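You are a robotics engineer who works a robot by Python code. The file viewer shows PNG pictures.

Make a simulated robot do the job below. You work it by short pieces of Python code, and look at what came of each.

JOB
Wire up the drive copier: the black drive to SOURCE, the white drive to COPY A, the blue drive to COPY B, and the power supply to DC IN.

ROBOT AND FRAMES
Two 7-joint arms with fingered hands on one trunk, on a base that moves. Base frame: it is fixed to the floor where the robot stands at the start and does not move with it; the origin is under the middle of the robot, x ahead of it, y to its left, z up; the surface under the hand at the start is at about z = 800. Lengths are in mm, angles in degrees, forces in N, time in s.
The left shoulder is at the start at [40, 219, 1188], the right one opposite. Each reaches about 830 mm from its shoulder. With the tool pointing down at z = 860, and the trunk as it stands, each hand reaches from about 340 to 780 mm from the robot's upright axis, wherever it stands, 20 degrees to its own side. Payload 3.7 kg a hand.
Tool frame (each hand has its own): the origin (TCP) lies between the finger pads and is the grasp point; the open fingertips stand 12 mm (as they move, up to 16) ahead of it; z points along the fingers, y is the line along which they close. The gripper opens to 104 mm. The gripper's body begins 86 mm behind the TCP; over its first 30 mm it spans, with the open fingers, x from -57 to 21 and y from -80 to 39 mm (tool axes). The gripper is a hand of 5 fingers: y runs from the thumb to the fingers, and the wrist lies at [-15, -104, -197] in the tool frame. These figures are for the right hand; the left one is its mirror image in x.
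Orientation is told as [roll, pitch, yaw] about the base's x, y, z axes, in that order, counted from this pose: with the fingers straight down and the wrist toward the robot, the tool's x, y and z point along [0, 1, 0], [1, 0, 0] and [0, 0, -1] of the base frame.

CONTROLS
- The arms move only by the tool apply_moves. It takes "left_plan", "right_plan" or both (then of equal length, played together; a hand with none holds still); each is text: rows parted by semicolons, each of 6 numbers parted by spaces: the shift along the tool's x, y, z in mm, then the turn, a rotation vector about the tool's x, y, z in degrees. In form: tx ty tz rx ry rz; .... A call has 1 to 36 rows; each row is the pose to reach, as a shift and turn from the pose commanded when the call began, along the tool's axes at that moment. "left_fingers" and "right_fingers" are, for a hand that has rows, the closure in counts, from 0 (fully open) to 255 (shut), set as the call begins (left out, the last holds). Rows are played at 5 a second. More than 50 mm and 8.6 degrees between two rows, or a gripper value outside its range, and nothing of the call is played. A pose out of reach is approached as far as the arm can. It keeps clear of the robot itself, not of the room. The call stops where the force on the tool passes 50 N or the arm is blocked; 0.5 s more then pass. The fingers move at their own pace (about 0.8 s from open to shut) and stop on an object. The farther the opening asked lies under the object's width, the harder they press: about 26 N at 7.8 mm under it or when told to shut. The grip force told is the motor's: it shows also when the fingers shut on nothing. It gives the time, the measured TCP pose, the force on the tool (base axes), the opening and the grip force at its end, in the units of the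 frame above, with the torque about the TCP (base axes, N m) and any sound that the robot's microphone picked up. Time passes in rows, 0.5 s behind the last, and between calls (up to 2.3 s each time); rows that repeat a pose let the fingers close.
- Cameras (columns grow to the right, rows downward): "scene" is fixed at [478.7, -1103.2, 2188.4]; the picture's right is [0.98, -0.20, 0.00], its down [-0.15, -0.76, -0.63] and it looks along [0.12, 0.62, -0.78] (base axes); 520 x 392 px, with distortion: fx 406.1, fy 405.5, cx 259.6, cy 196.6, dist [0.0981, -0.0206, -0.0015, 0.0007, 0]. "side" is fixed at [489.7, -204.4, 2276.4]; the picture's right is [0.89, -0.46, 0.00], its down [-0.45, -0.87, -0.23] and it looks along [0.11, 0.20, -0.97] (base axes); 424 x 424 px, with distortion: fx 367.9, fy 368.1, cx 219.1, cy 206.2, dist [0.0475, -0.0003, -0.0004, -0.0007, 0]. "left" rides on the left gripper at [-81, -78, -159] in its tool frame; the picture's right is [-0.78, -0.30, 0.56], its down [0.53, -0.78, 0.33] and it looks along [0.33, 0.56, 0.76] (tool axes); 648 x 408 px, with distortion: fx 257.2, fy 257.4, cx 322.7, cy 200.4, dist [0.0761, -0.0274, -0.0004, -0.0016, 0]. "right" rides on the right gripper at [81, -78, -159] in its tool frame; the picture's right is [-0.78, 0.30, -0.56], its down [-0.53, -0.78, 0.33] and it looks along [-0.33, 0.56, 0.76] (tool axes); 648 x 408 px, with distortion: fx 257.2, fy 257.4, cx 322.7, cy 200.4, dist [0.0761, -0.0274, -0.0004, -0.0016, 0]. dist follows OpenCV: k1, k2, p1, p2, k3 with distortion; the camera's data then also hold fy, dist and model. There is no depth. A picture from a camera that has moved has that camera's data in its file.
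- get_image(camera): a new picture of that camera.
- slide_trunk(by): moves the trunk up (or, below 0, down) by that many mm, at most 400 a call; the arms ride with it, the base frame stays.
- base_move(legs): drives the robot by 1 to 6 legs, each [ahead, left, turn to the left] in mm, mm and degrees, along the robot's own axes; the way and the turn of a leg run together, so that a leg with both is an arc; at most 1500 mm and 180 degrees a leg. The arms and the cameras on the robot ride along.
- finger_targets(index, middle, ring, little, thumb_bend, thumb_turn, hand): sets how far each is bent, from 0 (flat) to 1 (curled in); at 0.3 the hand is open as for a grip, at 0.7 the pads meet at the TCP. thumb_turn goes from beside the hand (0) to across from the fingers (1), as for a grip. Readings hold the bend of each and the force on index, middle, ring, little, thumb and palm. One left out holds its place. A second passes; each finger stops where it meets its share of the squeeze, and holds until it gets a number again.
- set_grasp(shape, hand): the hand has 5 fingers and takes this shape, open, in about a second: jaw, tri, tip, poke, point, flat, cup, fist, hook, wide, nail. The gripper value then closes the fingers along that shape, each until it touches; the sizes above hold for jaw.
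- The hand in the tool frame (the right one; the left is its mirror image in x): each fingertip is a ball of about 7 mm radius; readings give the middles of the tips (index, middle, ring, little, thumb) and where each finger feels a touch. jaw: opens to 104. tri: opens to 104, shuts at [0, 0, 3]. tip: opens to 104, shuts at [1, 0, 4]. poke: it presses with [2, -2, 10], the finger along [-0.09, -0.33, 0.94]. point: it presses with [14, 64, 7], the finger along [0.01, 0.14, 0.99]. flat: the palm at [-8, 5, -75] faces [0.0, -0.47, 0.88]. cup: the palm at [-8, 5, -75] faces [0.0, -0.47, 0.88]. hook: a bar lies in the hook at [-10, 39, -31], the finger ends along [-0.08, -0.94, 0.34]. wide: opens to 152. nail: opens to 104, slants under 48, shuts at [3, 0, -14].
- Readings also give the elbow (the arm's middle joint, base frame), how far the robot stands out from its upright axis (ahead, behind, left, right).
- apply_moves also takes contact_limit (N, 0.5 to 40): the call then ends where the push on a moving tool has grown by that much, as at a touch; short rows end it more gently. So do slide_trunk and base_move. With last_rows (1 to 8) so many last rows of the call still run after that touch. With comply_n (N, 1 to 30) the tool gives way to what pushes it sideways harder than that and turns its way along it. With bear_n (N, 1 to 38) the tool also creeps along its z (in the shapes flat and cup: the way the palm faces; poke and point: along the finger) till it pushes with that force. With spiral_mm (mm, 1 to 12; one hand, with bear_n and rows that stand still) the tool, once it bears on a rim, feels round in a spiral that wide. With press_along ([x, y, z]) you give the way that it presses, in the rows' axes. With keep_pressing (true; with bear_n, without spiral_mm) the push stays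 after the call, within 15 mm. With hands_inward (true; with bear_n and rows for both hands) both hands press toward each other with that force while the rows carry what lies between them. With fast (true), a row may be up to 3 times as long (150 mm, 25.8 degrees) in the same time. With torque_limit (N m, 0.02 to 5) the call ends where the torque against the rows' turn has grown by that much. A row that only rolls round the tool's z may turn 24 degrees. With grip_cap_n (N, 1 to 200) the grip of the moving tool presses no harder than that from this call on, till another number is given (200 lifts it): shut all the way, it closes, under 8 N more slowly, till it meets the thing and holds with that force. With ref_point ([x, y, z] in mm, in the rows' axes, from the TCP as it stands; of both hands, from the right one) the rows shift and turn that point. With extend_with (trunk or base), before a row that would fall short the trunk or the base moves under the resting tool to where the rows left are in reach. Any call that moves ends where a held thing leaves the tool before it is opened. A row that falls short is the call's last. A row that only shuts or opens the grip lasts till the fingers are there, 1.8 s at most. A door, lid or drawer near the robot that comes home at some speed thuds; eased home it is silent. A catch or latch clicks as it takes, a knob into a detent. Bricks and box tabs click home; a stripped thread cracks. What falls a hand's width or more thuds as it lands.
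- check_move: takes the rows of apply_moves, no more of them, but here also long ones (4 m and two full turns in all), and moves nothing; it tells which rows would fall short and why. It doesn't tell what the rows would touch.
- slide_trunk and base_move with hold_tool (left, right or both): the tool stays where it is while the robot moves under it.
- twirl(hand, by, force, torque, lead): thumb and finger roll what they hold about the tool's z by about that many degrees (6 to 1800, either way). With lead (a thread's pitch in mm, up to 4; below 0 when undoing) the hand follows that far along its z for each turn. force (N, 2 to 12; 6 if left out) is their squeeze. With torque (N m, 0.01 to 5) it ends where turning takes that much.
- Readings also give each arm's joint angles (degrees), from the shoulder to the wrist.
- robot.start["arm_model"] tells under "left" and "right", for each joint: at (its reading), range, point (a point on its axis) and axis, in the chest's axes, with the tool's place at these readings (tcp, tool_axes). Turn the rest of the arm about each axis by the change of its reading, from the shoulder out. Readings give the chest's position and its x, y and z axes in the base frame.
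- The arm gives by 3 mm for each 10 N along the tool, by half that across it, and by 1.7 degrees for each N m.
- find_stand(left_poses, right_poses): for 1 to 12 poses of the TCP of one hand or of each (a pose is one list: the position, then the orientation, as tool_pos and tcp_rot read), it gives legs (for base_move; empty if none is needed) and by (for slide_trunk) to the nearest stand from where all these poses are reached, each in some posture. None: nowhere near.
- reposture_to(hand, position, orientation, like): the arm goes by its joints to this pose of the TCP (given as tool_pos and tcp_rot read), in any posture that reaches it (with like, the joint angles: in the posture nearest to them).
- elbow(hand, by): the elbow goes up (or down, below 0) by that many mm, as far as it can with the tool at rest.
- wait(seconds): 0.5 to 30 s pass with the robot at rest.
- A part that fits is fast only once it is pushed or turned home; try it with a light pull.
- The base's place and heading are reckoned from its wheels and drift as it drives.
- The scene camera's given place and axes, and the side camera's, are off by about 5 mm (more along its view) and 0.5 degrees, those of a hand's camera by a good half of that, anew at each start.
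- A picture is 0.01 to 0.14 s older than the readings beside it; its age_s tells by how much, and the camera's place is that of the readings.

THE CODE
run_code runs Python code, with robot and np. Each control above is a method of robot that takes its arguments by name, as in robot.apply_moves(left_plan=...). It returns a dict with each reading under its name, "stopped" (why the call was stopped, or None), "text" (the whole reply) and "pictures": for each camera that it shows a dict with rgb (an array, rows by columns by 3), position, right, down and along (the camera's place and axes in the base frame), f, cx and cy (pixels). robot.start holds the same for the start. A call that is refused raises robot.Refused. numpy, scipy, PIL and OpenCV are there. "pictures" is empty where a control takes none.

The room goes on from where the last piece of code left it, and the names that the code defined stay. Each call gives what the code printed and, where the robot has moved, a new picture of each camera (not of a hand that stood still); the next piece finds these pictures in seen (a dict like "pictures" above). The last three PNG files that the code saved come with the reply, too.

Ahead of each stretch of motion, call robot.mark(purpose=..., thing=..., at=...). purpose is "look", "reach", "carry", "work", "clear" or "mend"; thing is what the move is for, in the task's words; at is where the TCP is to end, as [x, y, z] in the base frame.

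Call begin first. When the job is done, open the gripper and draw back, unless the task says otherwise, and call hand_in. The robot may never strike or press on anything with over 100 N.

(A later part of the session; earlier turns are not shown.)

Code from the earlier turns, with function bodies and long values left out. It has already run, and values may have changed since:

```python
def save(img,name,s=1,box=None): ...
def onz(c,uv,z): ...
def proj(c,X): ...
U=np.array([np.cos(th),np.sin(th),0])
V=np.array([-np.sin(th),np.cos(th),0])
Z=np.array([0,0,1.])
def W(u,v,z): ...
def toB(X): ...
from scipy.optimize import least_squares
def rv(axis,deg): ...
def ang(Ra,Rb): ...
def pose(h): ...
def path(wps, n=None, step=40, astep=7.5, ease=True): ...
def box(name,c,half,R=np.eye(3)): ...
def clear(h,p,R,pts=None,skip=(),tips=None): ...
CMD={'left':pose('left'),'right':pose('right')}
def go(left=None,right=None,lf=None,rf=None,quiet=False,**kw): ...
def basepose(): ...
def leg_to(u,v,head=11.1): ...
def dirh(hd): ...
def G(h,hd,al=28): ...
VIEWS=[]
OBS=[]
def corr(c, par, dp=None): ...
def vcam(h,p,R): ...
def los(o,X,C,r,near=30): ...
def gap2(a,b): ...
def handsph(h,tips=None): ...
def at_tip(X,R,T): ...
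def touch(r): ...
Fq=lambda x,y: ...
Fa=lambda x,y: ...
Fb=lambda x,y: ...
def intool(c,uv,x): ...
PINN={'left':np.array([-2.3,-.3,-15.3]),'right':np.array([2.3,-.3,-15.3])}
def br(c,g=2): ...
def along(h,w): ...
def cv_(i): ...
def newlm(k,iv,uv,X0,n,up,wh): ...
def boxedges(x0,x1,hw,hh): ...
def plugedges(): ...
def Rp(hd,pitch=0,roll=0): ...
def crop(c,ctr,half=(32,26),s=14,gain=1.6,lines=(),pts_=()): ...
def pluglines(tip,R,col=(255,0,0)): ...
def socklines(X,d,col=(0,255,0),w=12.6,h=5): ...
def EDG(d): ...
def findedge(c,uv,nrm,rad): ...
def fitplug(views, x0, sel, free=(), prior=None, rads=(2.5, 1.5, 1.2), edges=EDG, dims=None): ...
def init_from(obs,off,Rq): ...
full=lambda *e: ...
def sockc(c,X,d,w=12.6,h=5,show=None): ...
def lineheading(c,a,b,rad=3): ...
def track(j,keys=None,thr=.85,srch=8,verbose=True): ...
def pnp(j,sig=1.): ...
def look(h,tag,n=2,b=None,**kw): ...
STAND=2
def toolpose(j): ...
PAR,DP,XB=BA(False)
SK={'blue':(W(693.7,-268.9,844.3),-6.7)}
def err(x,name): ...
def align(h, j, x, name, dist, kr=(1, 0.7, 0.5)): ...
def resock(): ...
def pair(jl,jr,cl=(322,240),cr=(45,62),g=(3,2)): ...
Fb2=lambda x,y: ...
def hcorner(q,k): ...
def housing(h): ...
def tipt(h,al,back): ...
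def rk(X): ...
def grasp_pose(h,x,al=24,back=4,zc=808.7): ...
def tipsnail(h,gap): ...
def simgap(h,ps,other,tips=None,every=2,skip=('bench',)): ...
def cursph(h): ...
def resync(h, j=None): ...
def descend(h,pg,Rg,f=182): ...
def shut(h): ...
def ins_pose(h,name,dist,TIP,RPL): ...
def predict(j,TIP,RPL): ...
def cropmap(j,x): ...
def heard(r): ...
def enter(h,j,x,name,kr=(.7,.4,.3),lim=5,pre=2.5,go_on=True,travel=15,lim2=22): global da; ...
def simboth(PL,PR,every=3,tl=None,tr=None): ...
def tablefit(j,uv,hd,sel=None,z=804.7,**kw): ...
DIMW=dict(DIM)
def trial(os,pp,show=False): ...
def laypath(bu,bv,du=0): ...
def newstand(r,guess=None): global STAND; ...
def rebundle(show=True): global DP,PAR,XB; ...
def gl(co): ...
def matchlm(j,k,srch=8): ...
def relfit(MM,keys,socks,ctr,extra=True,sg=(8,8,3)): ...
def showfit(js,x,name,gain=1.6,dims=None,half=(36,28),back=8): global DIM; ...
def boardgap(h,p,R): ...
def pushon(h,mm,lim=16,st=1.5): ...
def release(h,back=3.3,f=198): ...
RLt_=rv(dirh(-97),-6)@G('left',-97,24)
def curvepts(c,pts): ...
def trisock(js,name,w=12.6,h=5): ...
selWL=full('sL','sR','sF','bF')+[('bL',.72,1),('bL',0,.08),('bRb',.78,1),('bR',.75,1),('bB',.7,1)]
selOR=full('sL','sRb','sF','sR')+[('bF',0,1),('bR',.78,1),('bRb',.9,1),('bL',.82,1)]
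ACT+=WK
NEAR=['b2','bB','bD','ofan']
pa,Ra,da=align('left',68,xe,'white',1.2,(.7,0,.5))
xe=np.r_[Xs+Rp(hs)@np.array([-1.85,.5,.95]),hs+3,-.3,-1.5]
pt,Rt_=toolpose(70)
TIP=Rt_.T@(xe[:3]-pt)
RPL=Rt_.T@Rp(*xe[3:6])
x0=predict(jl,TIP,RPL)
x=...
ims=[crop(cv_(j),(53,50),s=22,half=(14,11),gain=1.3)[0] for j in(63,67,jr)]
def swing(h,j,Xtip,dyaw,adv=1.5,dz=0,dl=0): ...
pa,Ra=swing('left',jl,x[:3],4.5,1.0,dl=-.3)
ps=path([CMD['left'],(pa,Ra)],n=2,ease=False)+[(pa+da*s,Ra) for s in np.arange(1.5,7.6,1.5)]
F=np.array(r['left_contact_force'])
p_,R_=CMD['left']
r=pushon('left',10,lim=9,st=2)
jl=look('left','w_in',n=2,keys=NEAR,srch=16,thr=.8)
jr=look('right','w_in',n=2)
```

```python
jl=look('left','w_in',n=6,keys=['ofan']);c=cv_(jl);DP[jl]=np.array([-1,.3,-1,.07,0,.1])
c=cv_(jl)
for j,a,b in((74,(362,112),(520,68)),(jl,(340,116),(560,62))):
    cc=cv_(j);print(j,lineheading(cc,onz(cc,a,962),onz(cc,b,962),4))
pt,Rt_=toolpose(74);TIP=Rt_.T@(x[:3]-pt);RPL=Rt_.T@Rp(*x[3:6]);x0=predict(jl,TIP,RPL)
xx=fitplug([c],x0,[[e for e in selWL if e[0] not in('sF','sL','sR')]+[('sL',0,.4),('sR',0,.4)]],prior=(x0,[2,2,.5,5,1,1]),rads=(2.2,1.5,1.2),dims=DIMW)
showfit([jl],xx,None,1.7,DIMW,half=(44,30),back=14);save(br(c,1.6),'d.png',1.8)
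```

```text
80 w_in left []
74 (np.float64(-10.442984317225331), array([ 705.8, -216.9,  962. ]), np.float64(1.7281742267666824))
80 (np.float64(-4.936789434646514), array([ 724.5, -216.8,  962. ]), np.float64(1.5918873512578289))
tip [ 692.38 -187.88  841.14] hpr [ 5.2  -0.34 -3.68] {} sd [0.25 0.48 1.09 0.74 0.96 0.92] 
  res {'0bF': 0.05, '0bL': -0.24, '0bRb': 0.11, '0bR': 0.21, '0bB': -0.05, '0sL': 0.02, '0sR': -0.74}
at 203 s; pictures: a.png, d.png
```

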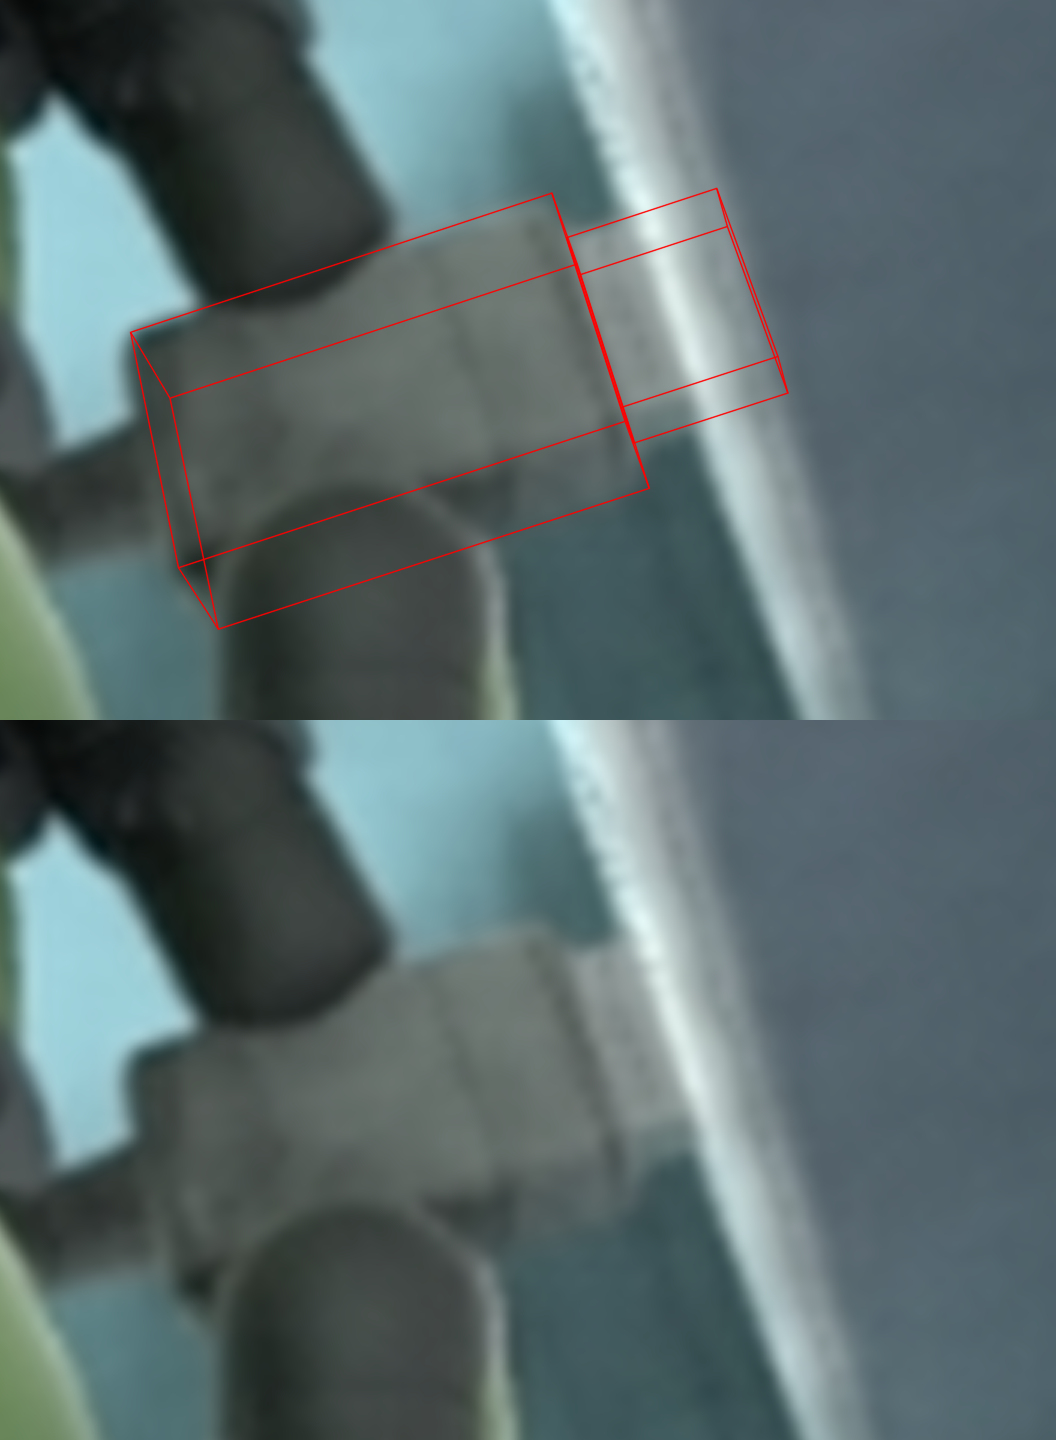

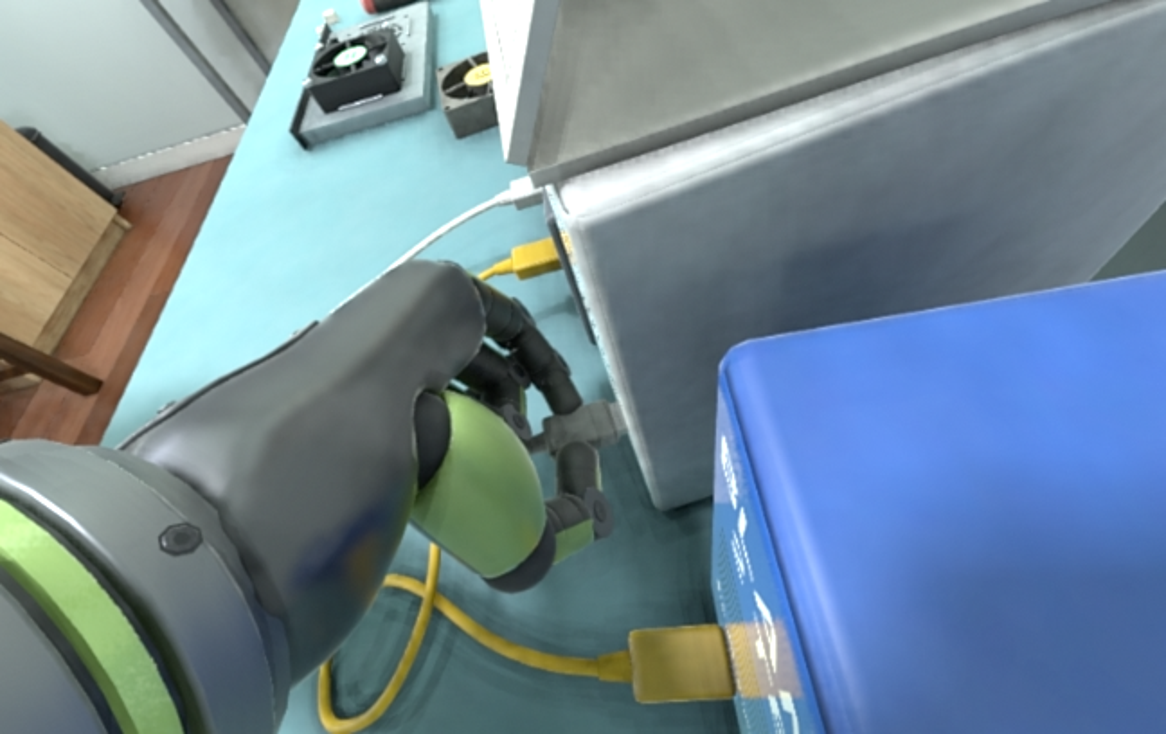

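```python
pa,Ra=swing('left',jl,xx[:3],1.5,2.0)
robot.mark(purpose='work',thing='white cable plug into the white drive',at=(pa+da*20).round().tolist())
ps=[(pa+da*s,Ra) for s in np.arange(0,22.1,2)]
r=go(left=ps,contact_limit=7);F=np.array(r['left_contact_force']);print(F@da,F@np.cross(Z,da),heard(r),touch(r))
jl=look('left','w_in',n=3,keys=['ofan']);jr=look('right','w_in',n=2);DP[jr]=DP[63].copy()
pair(jl,jr,cl=(335,235),cr=(70,45),g=(1.7,1.3))
```

```text
t 205.9 stopped: stopped in row 12 (left hand): the force on the tool changed by as much as was asked; the commanded pose now lies on the row's line, as far along as the tool got
  left uvz [ 681.5 -181.1  834.5] {'tcp_rot': [-22.8, -1.9, 110.7], 'contact_force': [-6.4, -0.3, 0.6], 'torque': [0.06, -0.11, -0.04], 'finger_gap': 8.9, 'finger_force': 26.2, 'finger forces': [26.7, 0.0, 0.0, 0.0, 25.5, 0.0], 'joint angles': [55.7, -0.3, -54.8, 50.3, 0.2, -105.9, 140.0]}
   ["left joints allow a turn about the tool's z of: [160.0, -40.0]", 'heard: snap', "stopped in row 12 (left hand): the force on the tool changed by as much as was asked; the commanded pose now lies on the row's line, as far along as the tool got"]
-6.246836429614869 1.4324652969829532 ['heard: snap'] ['left_touch: [[-3.2, 6.5, -11.9], -, -, -, [-2.6, -9.1, -13.7]]']
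81 w_in left []
82 w_in right ['bk1 1.00', 'bk2 0.99', 'k1 0.98', 'k2 0.99', 'k5 0.97', 'k8 0.97', 'nfan 1.00']
  pnp 82 [-0.08 -0.49 -0.89  0.   -0.07  0.11] {'bk1': 0.37, 'bk2': 0.15, 'k1': 0.16, 'k2': 0.76, 'k5': 0.21, 'k8': 0.29, 'nfan': 0.13}
at 206 s; pictures: scene, left, side, a.png
```

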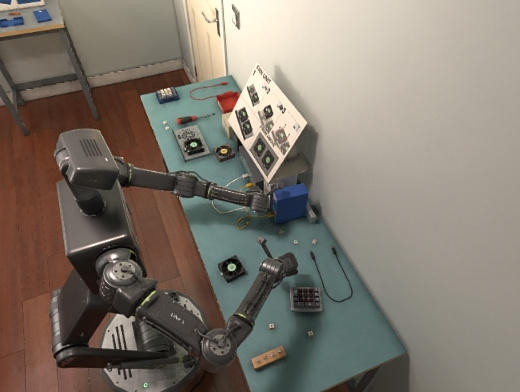

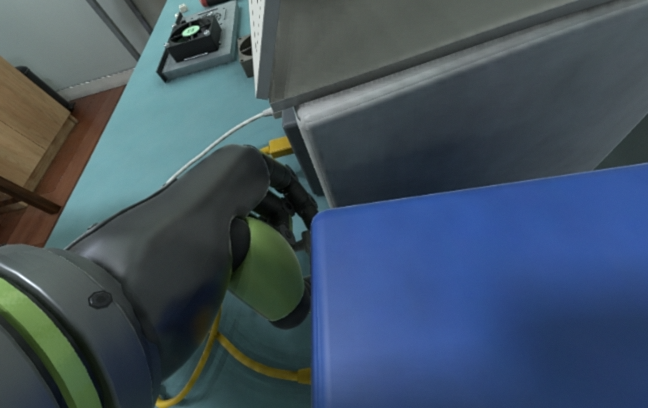

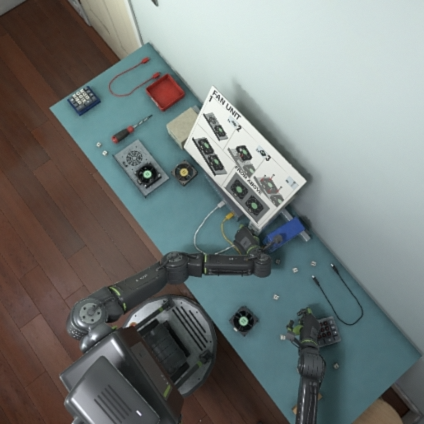

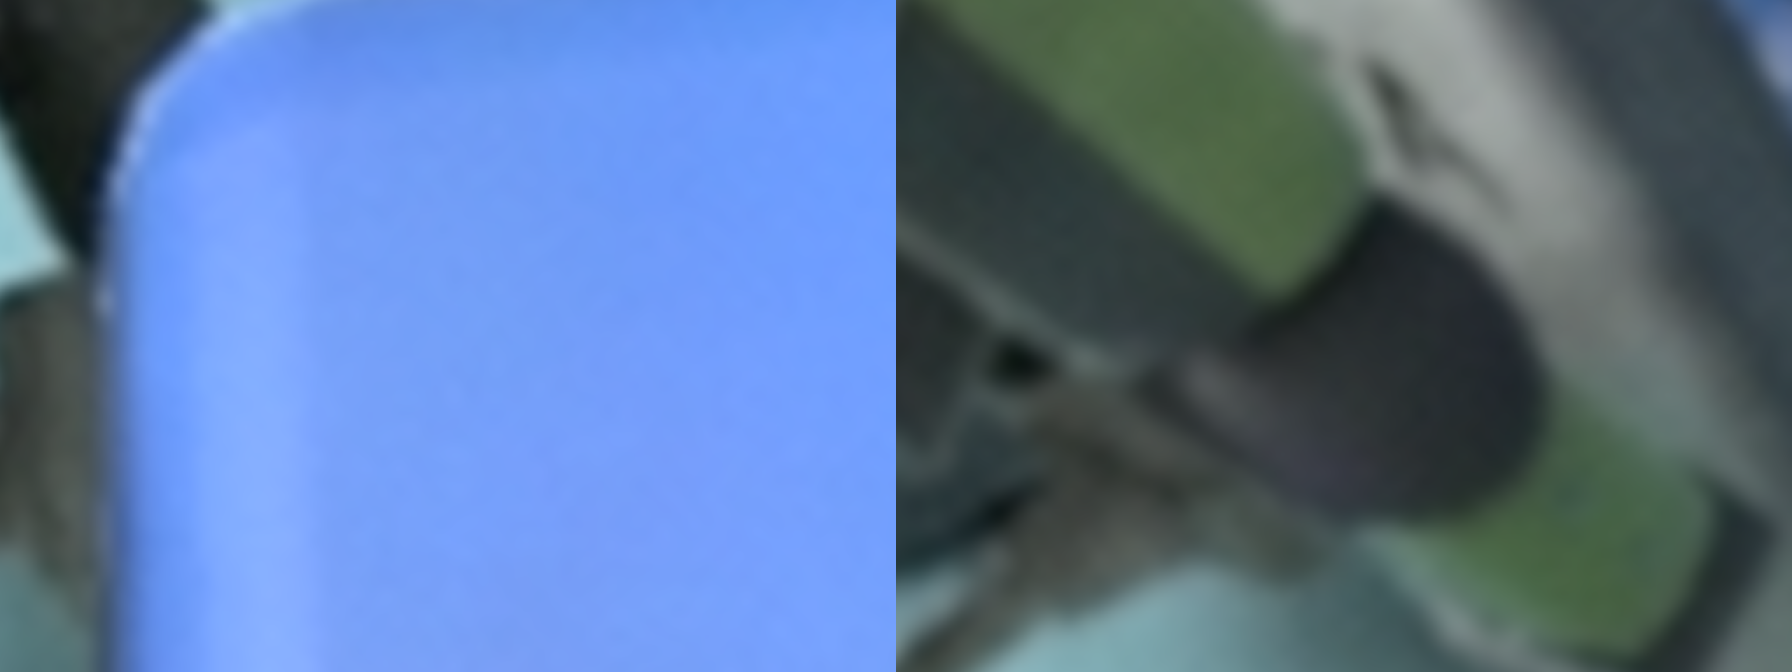

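```python
box('white',(761,-170,885),(63,27,83),rv([0,0,1],5))
p_,R_=CMD['left'];p_=p_-da*2
wp=[(p_,R_),(p_-da*16+Z*7,R_),(p_-da*45+Z*55,G('left',2,24)),(W(575,-165,955),G('left',-45,24)),(W(505,-105,1000),RLt_)]
PL=path(wp,step=36,astep=7.5)
simgap('left',PL,cursph('right'),tipsnail('left',23),2,skip=('bench','yarch'))
robot.mark(purpose='clear',thing='white cable plug in the white drive',at=PL[-1][0].round().tolist())
release('left',2)
r=go(left=PL);print(heard(r))
jl=look('left','after_w',n=3)
save(br(cv_(jl),1.4),'d.png',1.8)
save(np.hstack([crop(cv_(82),proj(cv_(82),XB[k]),s=16,half=(26,22),gain=1.6)[0] for k in('bk1','bk2')]),'e.png')
```

```text
l 0 [ 662. -183.  843.] [  53.    2.  -55.   58.    0. -111.  140.] err0 ('ycoil', np.float64(15.2), 26) other 160
l 2 [ 631. -184.  895.] [  36.   -6.  -27.   84.  -35. -112.  108.] err0 ('ycoil', np.float64(31.2), 22) other 157
l 4 [ 611. -179.  919.] [  32.   -0.  -28.   99.  -29. -112.   95.] err0 ('ycoil', np.float64(53.7), 28) other 189
l 6 [ 596. -174.  936.] [  30.    5.  -26.  110.  -20. -110.   84.] err0 ('board', np.float64(67.7), 13) other 222
l 8 [ 580. -167.  951.] [  28.   11.  -23.  118.   -9. -107.   74.] err0 ('board', np.float64(77.1), 13) other 238
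l 10 [ 563. -159.  965.] [  27.   15.  -17.  123.    5. -106.   64.] err0 ('board', np.float64(90.5), 13) other 265
l 12 [ 545. -145.  978.] [  26.   20.   -9.  125.   22. -105.   53.] err0 ('board', np.float64(105.2), 13) other 300
l 14 [ 527. -128.  989.] [  27.   24.   -2.  124.   38. -106.   42.] err0 ('board', np.float64(121.0), 13) other 340
l 16 [ 510. -110.  998.] [  27.   27.    4.  120.   51. -108.   31.] err0 ('board', np.float64(134.6), 3) other 378
l 17 [ 505. -105. 1000.] [  28.   28.    5.  119.   55. -108.   28.] err0 ('board', np.float64(135.9), 3) other 388
relaxed [-1.0, -0.9, -1.2]
23.3 [0.1, -0.1, -0.3] [] []
t 213.0 stopped: None
  left uvz [ 506.1 -105.  1001.2] {'tcp_rot': [-24.2, 5.9, 4.6], 'contact_force': [-0.4, -0.4, 0.4], 'torque': [-0.01, 0.03, 0.0], 'finger_gap': 23.3, 'finger_force': 0.0, 'finger forces': [0.0, 0.0, 0.0, 0.0, 0.0, 0.1], 'joint angles': [71.1, 74.2, -69.4, 120.1, 81.9, -56.6, 49.0]}
   ["left joints allow a turn about the tool's z of: [190.0, -140.0]"]
[]
83 after_w left ['bk1 0.92', 'bk2 0.98', 'k1 0.95', 'k2 0.97', 'k5 0.96', 'k8 0.95', 'kp0 0.96', 'kpnum 0.88', 'nfan 0.99']
  pnp 83 [-0.65  0.11  0.71  0.01 -0.04  0.08] {'bk1': 0.8, 'bk2': 0.71, 'k1': 0.09, 'k2': 0.09, 'k5': 0.09, 'k8': 0.11, 'kp0': 0.1, 'kpnum': 0.57, 'nfan': 0.15}
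at 213 s; pictures: scene, left, side, d.png, e.png
```

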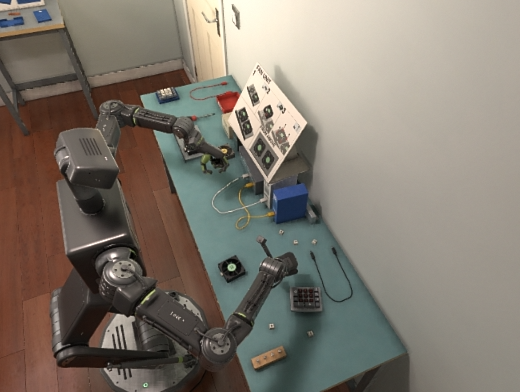

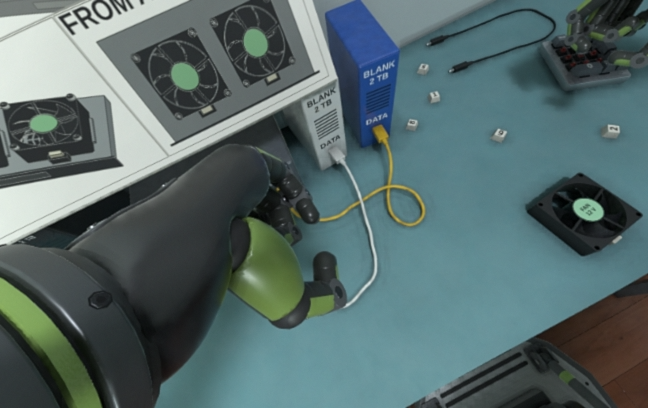

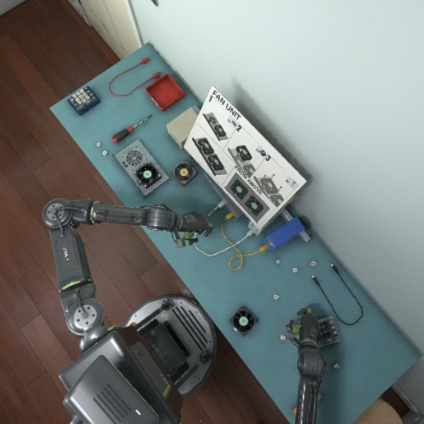

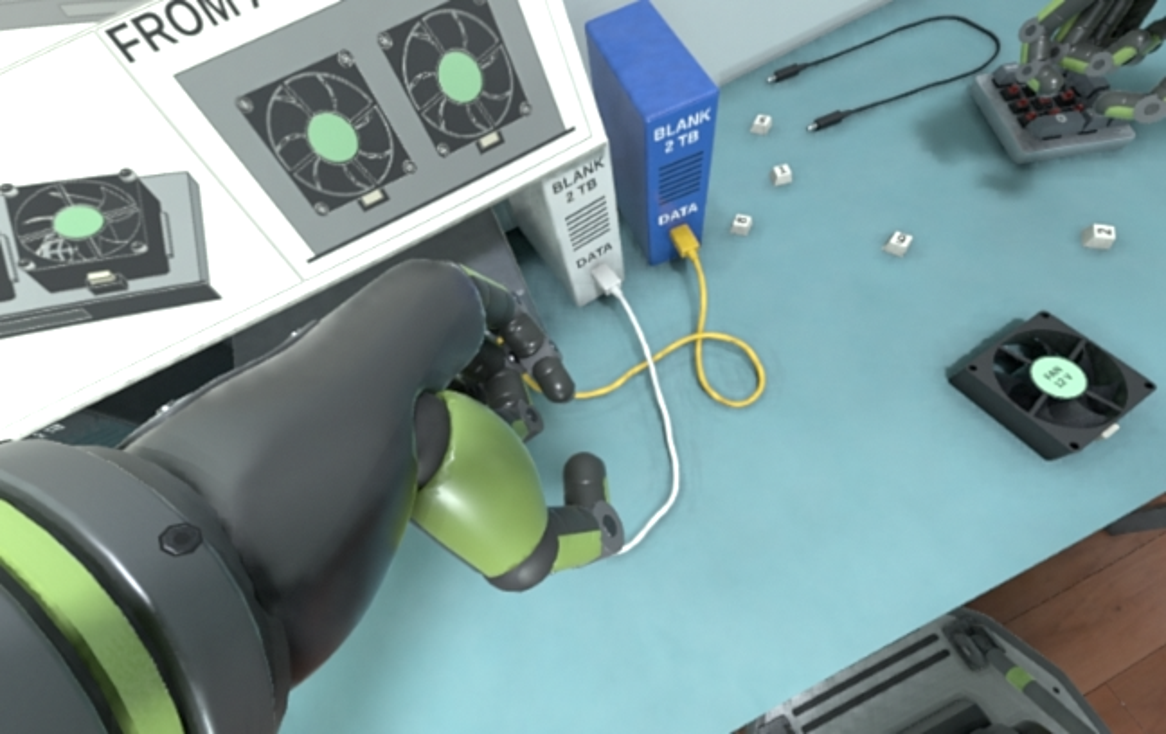

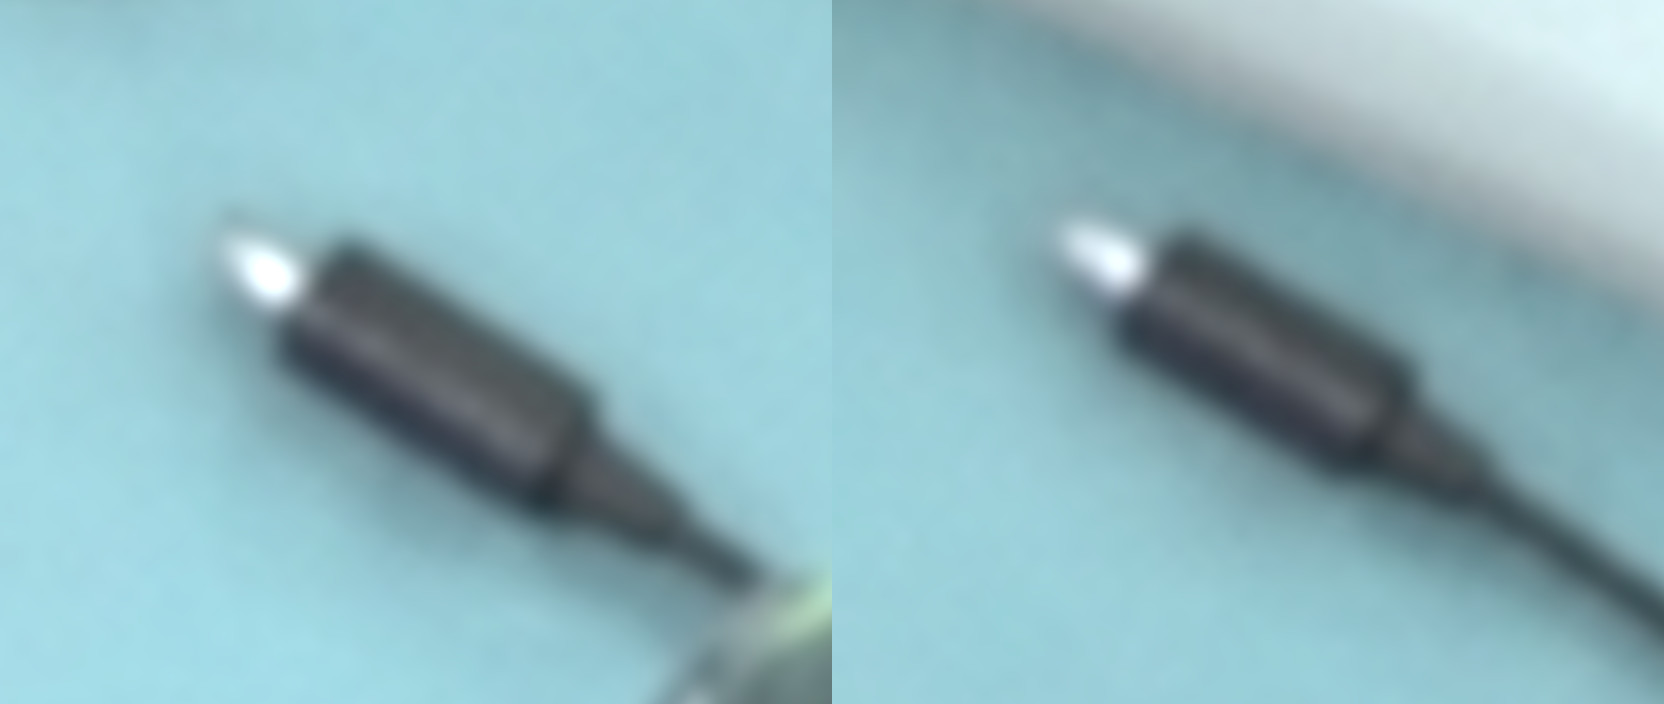

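```python
CD=dict(Lb=27.,Rb=5.7,lp=10.,rp=2.75)
def cylpt(x,d,c,e,t):
    a=Rp(x[3],x[4])[:,0];tip=x[:3];v=tip-a*20-c['position'];v/=np.linalg.norm(v);n=np.cross(a,v);n/=np.linalg.norm(n)
    m=np.cross(n,a)
    ap=a-v*(a@v)
    if m@ap<0: m=-m
    if n@c['down']<0: n=-n   # '+' is the lower side in the picture
    f0=tip-a*d['lp'];b0=f0-a*d['Lb'];th=np.radians(t)
    if e[0]=='b' and e[1] in'+-': return b0+(f0-b0)*t+n*d['Rb']*(1 if e[1]=='+' else -1)
    if e[0]=='p' and e[1] in'+-': return f0+(tip-f0)*t+n*d['rp']*(1 if e[1]=='+' else -1)
    if e=='bf': return f0+d['Rb']*(np.cos(th)*m+np.sin(th)*n)
    if e=='bb': return b0+d['Rb']*(-np.cos(th)*m+np.sin(th)*n)
    if e=='pf': return tip+d['rp']*(np.cos(th)*m+np.sin(th)*n)
def fitcyl(views,x0,sel,sg=(5,5,5,8,4),free=(),rads=(2.5,1.6,1.2),d0=None):
    d0=d0 or CD;x=np.r_[x0[:5],[d0[k] for k in free]];pr=x.copy();sg=np.r_[sg,[1.5]*len(free)]
    D=lambda x:{**d0,**dict(zip(free,x[5:]))}
    for rad in rads:
        M=[]
        for vi,(c,ss) in enumerate(zip(views,sel)):
            for e,t0,t1 in ss:
                P=lambda t:proj(c,cylpt(x,D(x),c,e,t));k=max(2,int(np.linalg.norm(P(t0)-P(t1))/1.3));dt=(t1-t0)*.02
                for t in np.linspace(t0,t1,k):
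                    tg=P(t+dt)-P(t-dt);tg/=np.linalg.norm(tg);n=np.array([-tg[1],tg[0]]);u,g=findedge(c,P(t),n,rad);M.append((vi,e,t,u,n))
        f=lambda x:np.r_[[(proj(views[vi],cylpt(x,D(x),views[vi],e,t))-u)@n/.3 for vi,e,t,u,n in M],(x-pr)/sg]
        s=least_squares(f,x,loss='cauchy');x=s.x
    sd_=np.sqrt(np.diag(np.linalg.inv(s.jac.T@s.jac)));res={}
    for m,rr_ in zip(M,s.fun): res.setdefault((m[0],m[1]),[]).append(rr_*.3)
    with np.printoptions(precision=2): print('tip',toB(x[:3]),'hp',x[3:5],dict(zip(free,x[5:].round(2))),'sd',sd_,'\n  res',{'%d%s'%k:round(float(np.median(v)),2) for k,v in res.items()})
    return np.r_[x[:5],0],D(x)
def cyllines(x,c,d=None):
    d=d or CD;o=[];col=(255,0,0)
    for e in('b+','b-','p+','p-'): o.append((cylpt(x,d,c,e,0),cylpt(x,d,c,e,1),col))
    for e in('bf','bb','pf'): o+=[(cylpt(x,d,c,e,t),cylpt(x,d,c,e,t+20),col) for t in range(-90,90,20)]
    return o
def ringlines(name,r=3):
    X,hd=SK[name];ex=np.cross(dirh(hd),Z);P=lambda t:X+r*(np.cos(t)*ex+np.sin(t)*Z);return [(P(t),P(t+np.pi/8),(0,255,0)) for t in np.arange(16)*np.pi/8]
def showcyl(js,x,name=None,gain=1.6,half=(36,26),back=12,s=12,d=None):
    g=gain if hasattr(gain,'__len__') else [gain]*len(js);ctr=lambda j:proj(cv_(j),x[:3]-Rp(x[3],x[4])[:,0]*back)
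    ims=[crop(cv_(j),ctr(j),s=s,half=half,gain=gg,lines=cyllines(x,cv_(j),d)+(ringlines(name) if name else []))[0] for j,gg in zip(js,g)]
    raw=[crop(cv_(j),ctr(j),s=s,half=half,gain=gg)[0] for j,gg in zip(js,g)]
    save(np.vstack([np.hstack(ims),np.hstack(raw)]),'a.png')
selC=[('b+',.08,.92),('b-',.08,.92),('bf',40,65),('bf',-65,-40),('bb',45,70),('bb',-70,-45)]
x0=np.r_[W(774,-466,806.3),84,0]
xb,d=fitcyl([cv_(j) for j in(82,83,57,58)],x0,[selC+[('pf',-40,40)]]*4,free=('Lb','Rb','lp'),rads=(3,2,1.3))
showcyl([82,83,57],xb,None,1.7,half=(24,18),back=20,d=d)
```

```text
tip [ 773.2  -472.04  805.52] hp [83.89  1.3 ] {'Lb': np.float64(25.01), 'Rb': np.float64(6.06), 'lp': np.float64(7.93)} sd [0.57 0.37 0.65 1.73 2.   0.37 0.06 0.43] 
  res {'0b+': 0.06, '0b-': -0.07, '0bf': -0.11, '0bb': 0.26, '0pf': 1.22, '1b+': -0.07, '1b-': -0.07, '1bf': -0.1, '1bb': -0.34, '1pf': 0.16, '2b+': 0.06, '2b-': -0.07, '2bf': 0.26, '2bb': -0.03, '2pf': -0.2, '3b+': 0.06, '3b-': 0.06, '3bf': 0.13, '3bb': 0.02, '3pf': -0.32}
at 213 s; pictures: a.png
```

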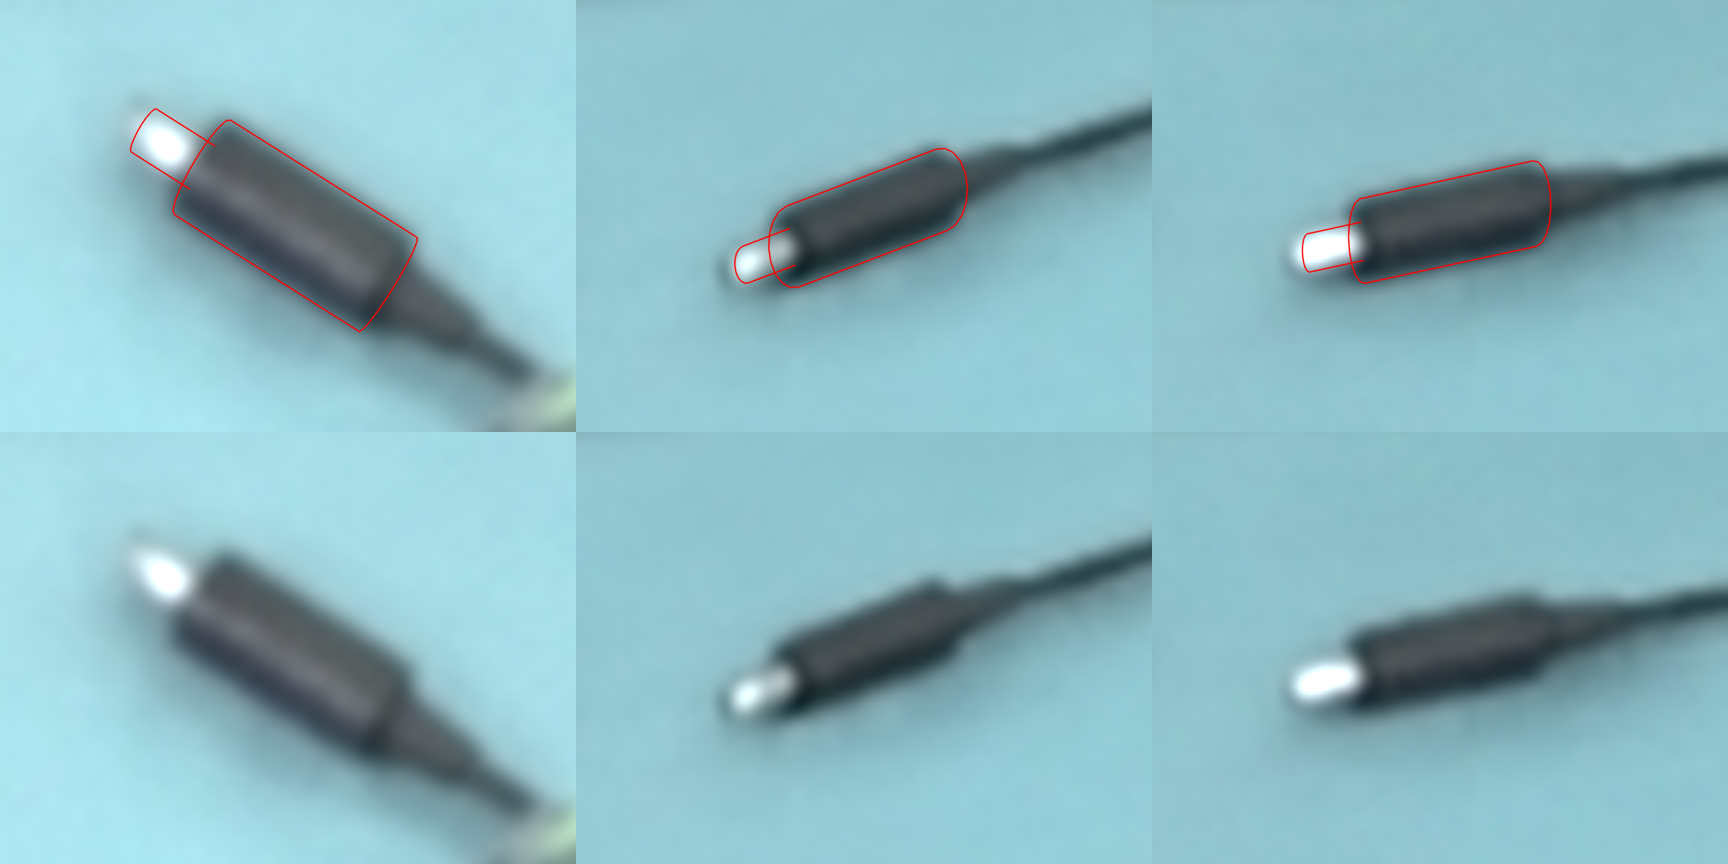

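```python
CD.update(Lb=24.6,Rb=5.8,lp=9.5);xb[:3]+=dirh(84)*1.4;xb[4]=0
b,_=basepose();leg=leg_to(146,-335);print(leg)
robot.mark(purpose='reach',thing='black power lead, first plug',at=(CMD['right'][0]+W(146,-335,0)-b).round().tolist())
r=robot.base_move(legs=[leg]);newstand(r)
print(toB(pose('right')[0]),toB(pose('left')[0]))
jl=look('left','stand5',n=2,srch=10);jr=look('right','stand5',n=2,srch=10)
def setdrift(js):
    # estimate this stand's drift from the views' landmarks
    def f(q):
        par={'m':PAR['m'],'b':{**PAR['b'],STAND:q[:3]}};res=[q[:3]/[10,10,.5]]
        for i,j in enumerate(js):
            dd=q[3+6*i:9+6*i];c=corr(VIEWS[j],par,dd);res.append(dd/np.array([.8,.8,.8,.12,.12,.12]));res+=[(proj(c,XB[o[1]])-o[2])/.3 for o in OBS if o[0]==j]
        return np.concatenate(res)
    q=least_squares(f,np.r_[PAR['b'][STAND],np.zeros(6*len(js))],loss='soft_l1',f_scale=2).x;PAR['b'][STAND]=q[:3]
    for i,j in enumerate(js): DP[j]=q[3+6*i:9+6*i]
    print('drift',q[:3].round(2),{j:DP[j].round(2) for j in js})
setdrift([jl,jr])
def grasp_cyl(h,x,al=27,back=2.,zc=808.7):
    ctr=x[:3]-dirh(x[3])*(CD['lp']+CD['Lb']/2);R=G(h,x[3]-PAR['b'][STAND][2],al)
    q=rk(ctr-dirh(x[3])*(back+1));q[2]=zc;return q-R@PINN[h],R
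pg,Rg=grasp_cyl('right',xb)
PR=path([CMD['right'],(pg+Z*55-U*8,Rg),(pg+Z*10,Rg)],step=30)
simgap('right',PR+[(pg,Rg)],cursph('left'),tipsnail('right',28),2)
```

```text
[84.95875563177862, -4.321056429594189, 0.29999999999999893]
stand 5 [ 148.8 -332.7    0. ] [210.1, -297.8, 11.5] None []
[ 683.1 -515.7  898.1] [ 588.6 -106.3 1002. ]
84 stand5 left ['bk1 0.98', 'bk2 0.98', 'k1 0.94', 'k5 0.93', 'k8 0.93', 'kpnum 0.84-']
  pnp 84 [ 0.41  0.46 -0.    0.02 -0.03 -0.06] {'bk1': 1.17, 'bk2': 0.78, 'k1': 0.15, 'k5': 0.13, 'k8': 0.14}
85 stand5 right ['bk1 0.93', 'bk2 0.93', 'k1 0.96', 'k5 0.94', 'k8 0.96', 'kp0 0.99']
  pnp 85 [ 2.19  0.05 -1.18 -0.03  0.02  0.02] {'bk1': 0.35, 'bk2': 0.33, 'k1': 0.11, 'k5': 0.11, 'k8': 0.12, 'kp0': 0.09}
drift [ 7.4 -6.  -0.2] {84: array([-0.5,  0.2, -0. , -0. ,  0.1, -0.1]), 85: array([ 0.5, -0.2, -1. , -0.1,  0. ,  0.1])}
r 0 [ 703. -506.  893.] [ 67.  51. -78.  93.  71. -45.  47.] err0 ('keypad', np.float64(83.3), 26) other 376
r 2 [ 749. -483.  864.] [ 63.  43. -78.  84.  58. -40.  59.] err0 ('keypad', np.float64(88.2), 26) other 349
r 4 [ 765. -481.  820.] [ 59.  39. -78.  77.  52. -34.  63.] err0 ('keypad', np.float64(70.1), 0) other 345
r 6 [ 766. -481.  794.] [ 57.  37. -78.  73.  52. -31.  62.] err0 ('keypad', np.float64(51.4), 0) other 347
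at 215 s; pictures: scene, right, left, side
```

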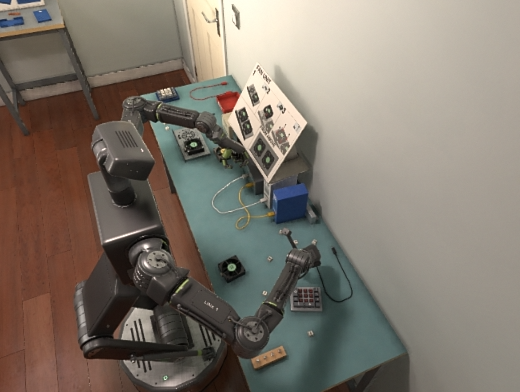

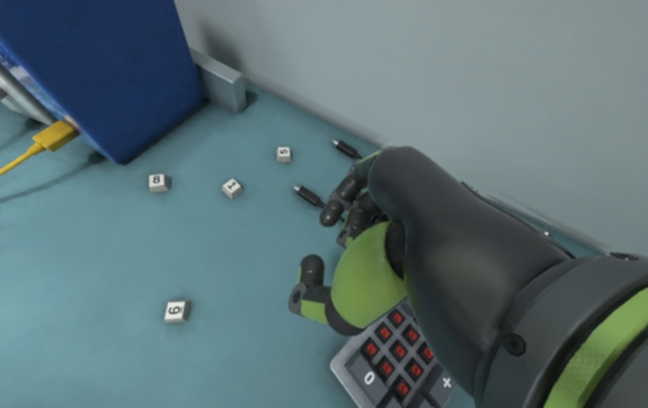

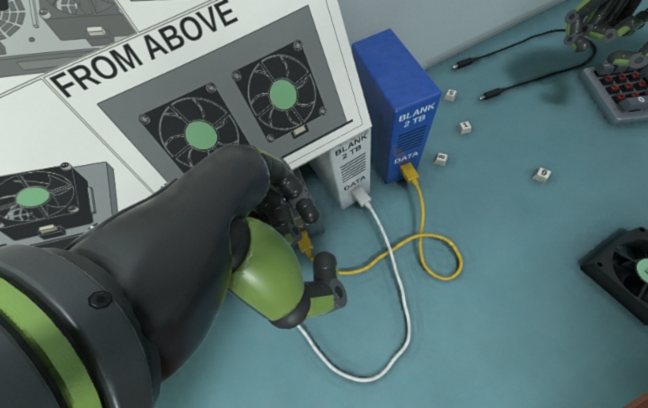

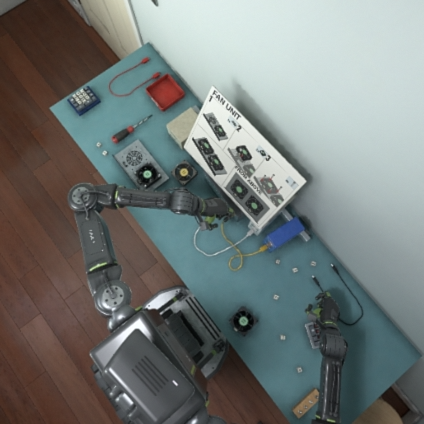

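```python
pg,Rg=grasp_cyl('right',xb,27,4.5)
PR=path([CMD['right'],(pg+Z*55-U*8,Rg),(pg+Z*10,Rg)],step=30)
robot.mark(purpose='reach',thing='black power lead, first plug',at=pg.round().tolist())
r=go(right=PR,rf=190)
ACT[:]=[k for k in ACT if k not in('bk1','bk2')]
jr=look('right','bk_hover',n=3)
x,d=fitcyl([cv_(jr)],xb,[[('b+',.5,.92),('b-',.1,.92),('bf',40,65),('bf',-65,-40),('pf',-40,40),('p+',.3,.9),('p-',.3,.9)]],sg=(3,3,.3,4,.5),free=('lp','rp','Rb'))
showcyl([jr],x,None,1.4,half=(46,32),back=20,d=d)
pg2,Rg2=grasp_cyl('right',x,27,4.5);print(toB(pg2-pg),ang(Rg,Rg2),toB(rk(toolpose(jr)[0])-CMD['right'][0]))
```

```text
t 216.9 stopped: None
  right uvz [ 764.8 -484.8  803.7] {'tcp_rot': [27.0, 0.0, 5.1], 'contact_force': [-0.1, 0.7, -0.6], 'torque': [-0.03, -0.02, -0.01], 'finger_gap': 25.9, 'finger_force': 0.0, 'finger forces': [0.0, 0.0, 0.0, 0.0, 0.1, 0.1], 'joint angles': [58.3, 38.8, -79.1, 75.7, 51.6, -31.9, 63.5]}
   ["right joints allow a turn about the tool's z of: [100.0, -10.0]"]
86 bk_hover right ['k1 0.96', 'k5 0.97', 'k8 0.89']
  pnp 86 [-0.46 -1.2  -0.37 -0.09 -0.01  0.19] {'k1': 0.06, 'k5': 0.06, 'k8': 0.1}
tip [ 773.55 -471.24  805.51] hp [83.3  -0.03] {'lp': np.float64(8.05), 'rp': np.float64(1.9), 'Rb': np.float64(6.05)} sd [0.21 0.25 0.3  0.57 0.5  0.3  0.17 0.05] 
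  res {'0b+': -0.04, '0b-': -0.03, '0bf': -0.02, '0pf': 0.35, '0p+': 0.06, '0p-': 1.6}
[-0.  -0.6  0. ] 0.5916228714368978 [-1.5 -1.6 -1.3]
at 217 s; pictures: scene, right, side, a.png
```

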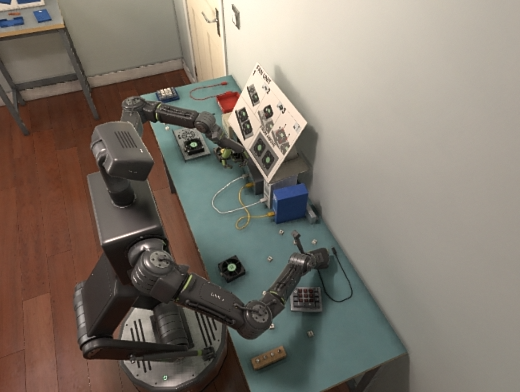

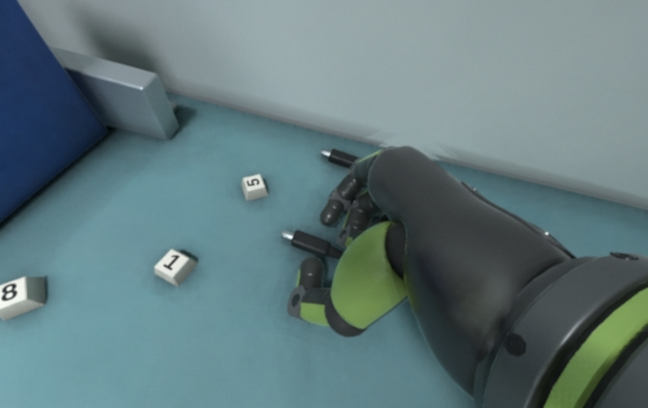

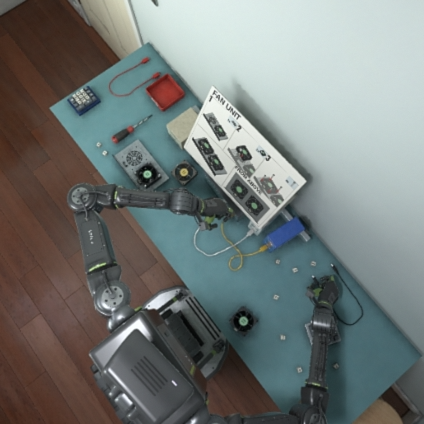

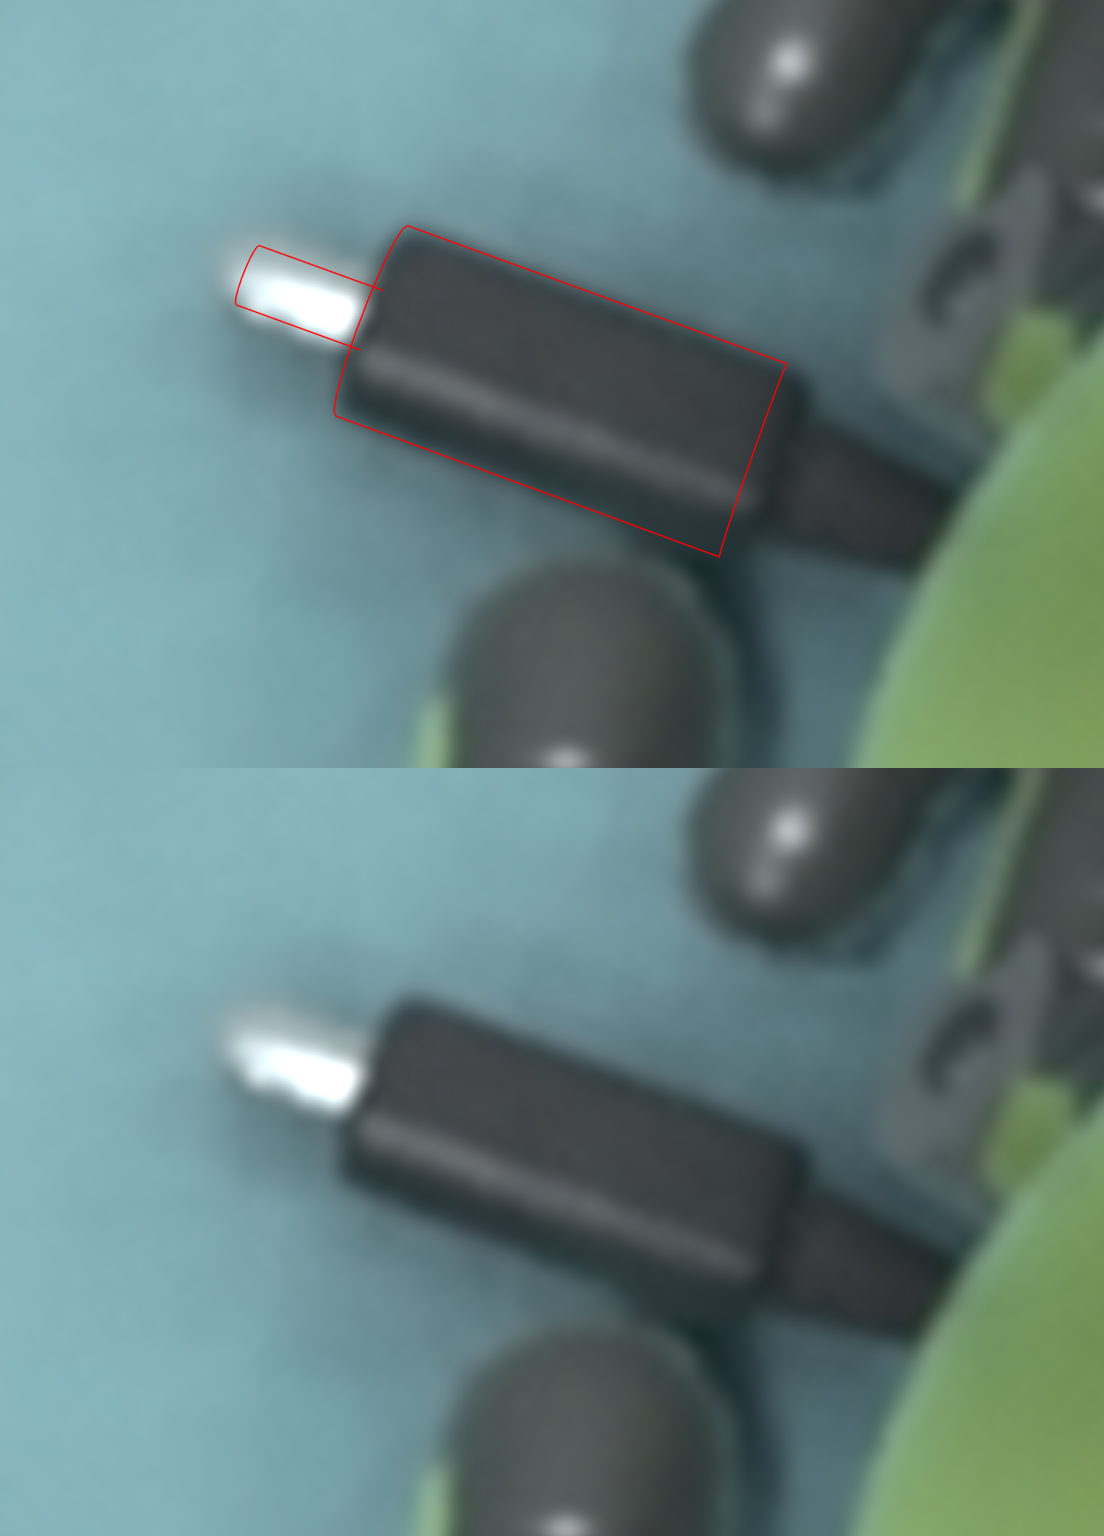

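```python
CD.update(Lb=26.2,Rb=6.05,lp=9.3,rp=2.6);x[:3]+=dirh(x[3])*1.25;xb=x.copy()
pg2,Rg2=grasp_cyl('right',xb,27,4.2);pg2=pg2+U*1.0+V*1.0
robot.mark(purpose='reach',thing='black power lead, first plug',at=pg2.round().tolist())
r=descend('right',pg2,Rg2,190);r=shut('right')
jr=look('right','bk_grip',n=3)
save(crop(cv_(jr),(312,240),s=13,half=(44,30),gain=1.6)[0],'a.png')
```

```text
t 218.7 stopped: stopped in row 6 (right hand): the force on the tool changed by as much as was asked; the commanded pose now lies on the row's line, as far along as the tool got
  right uvz [ 765.5 -483.7  793.5] {'tcp_rot': [27.0, 0.2, 4.6], 'contact_force': [-0.1, 0.5, 1.0], 'torque': [-0.03, 0.0, -0.06], 'finger_gap': 26.0, 'finger_force': 0.0, 'finger forces': [0.0, 0.0, 0.1, 0.1, 1.0, 0.0], 'joint angles': [57.4, 37.9, -78.9, 74.2, 50.6, -31.3, 64.0]}
   ["right joints allow a turn about the tool's z of: [100.0, -10.0]", "stopped in row 6 (right hand): the force on the tool changed by as much as was asked; the commanded pose now lies on the row's line, as far along as the tool got"]
[[1.1, 20.0, -14.1], [-9.0, -3.7, -47.4], [-25.0, -7.1, -55.3], [-35.6, -7.8, -61.7], [1.7, -21.4, -15.1]] ['right_touch: [-, -, -, -, [-2.1, -24.7, -6.7]]']
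[0.3, 0.0, 0.0, 0.0, 2.5, 0.1] ['right_touch: [-, -, -, -, [-2.1, -23.3, -7.2]]']
t 220.8 stopped: None
  right uvz [ 766.6 -483.5  794.6] {'tcp_rot': [27.2, -0.1, 4.7], 'contact_force': [1.5, 0.5, 3.6], 'torque': [-0.03, -0.04, 0.03], 'finger_gap': 6.2, 'finger_force': 24.7, 'finger forces': [21.2, 0.0, 0.1, 0.1, 18.0, 0.1], 'joint angles': [57.3, 37.7, -78.9, 74.0, 50.6, -31.1, 63.9]}
   ["right joints allow a turn about the tool's z of: [100.0, -10.0]"]
[[4.7, 7.6, -13.9], [-9.0, -4.0, -50.9], [-25.0, -6.8, -59.0], [-35.7, -8.6, -64.3], [3.1, -12.7, -14.8]] ['right_touch: [[-0.4, 3.9, -9.0], -, -, -, [1.1, -7.7, -10.1]]']
87 bk_grip right ['k1 0.99', 'k5 0.98']
  pnp 87 [-1.55  0.16 -1.07 -0.01  0.04  0.1 ] {'k1': 0.08, 'k5': 0.11}
at 221 s; pictures: scene, right, side, a.png
```

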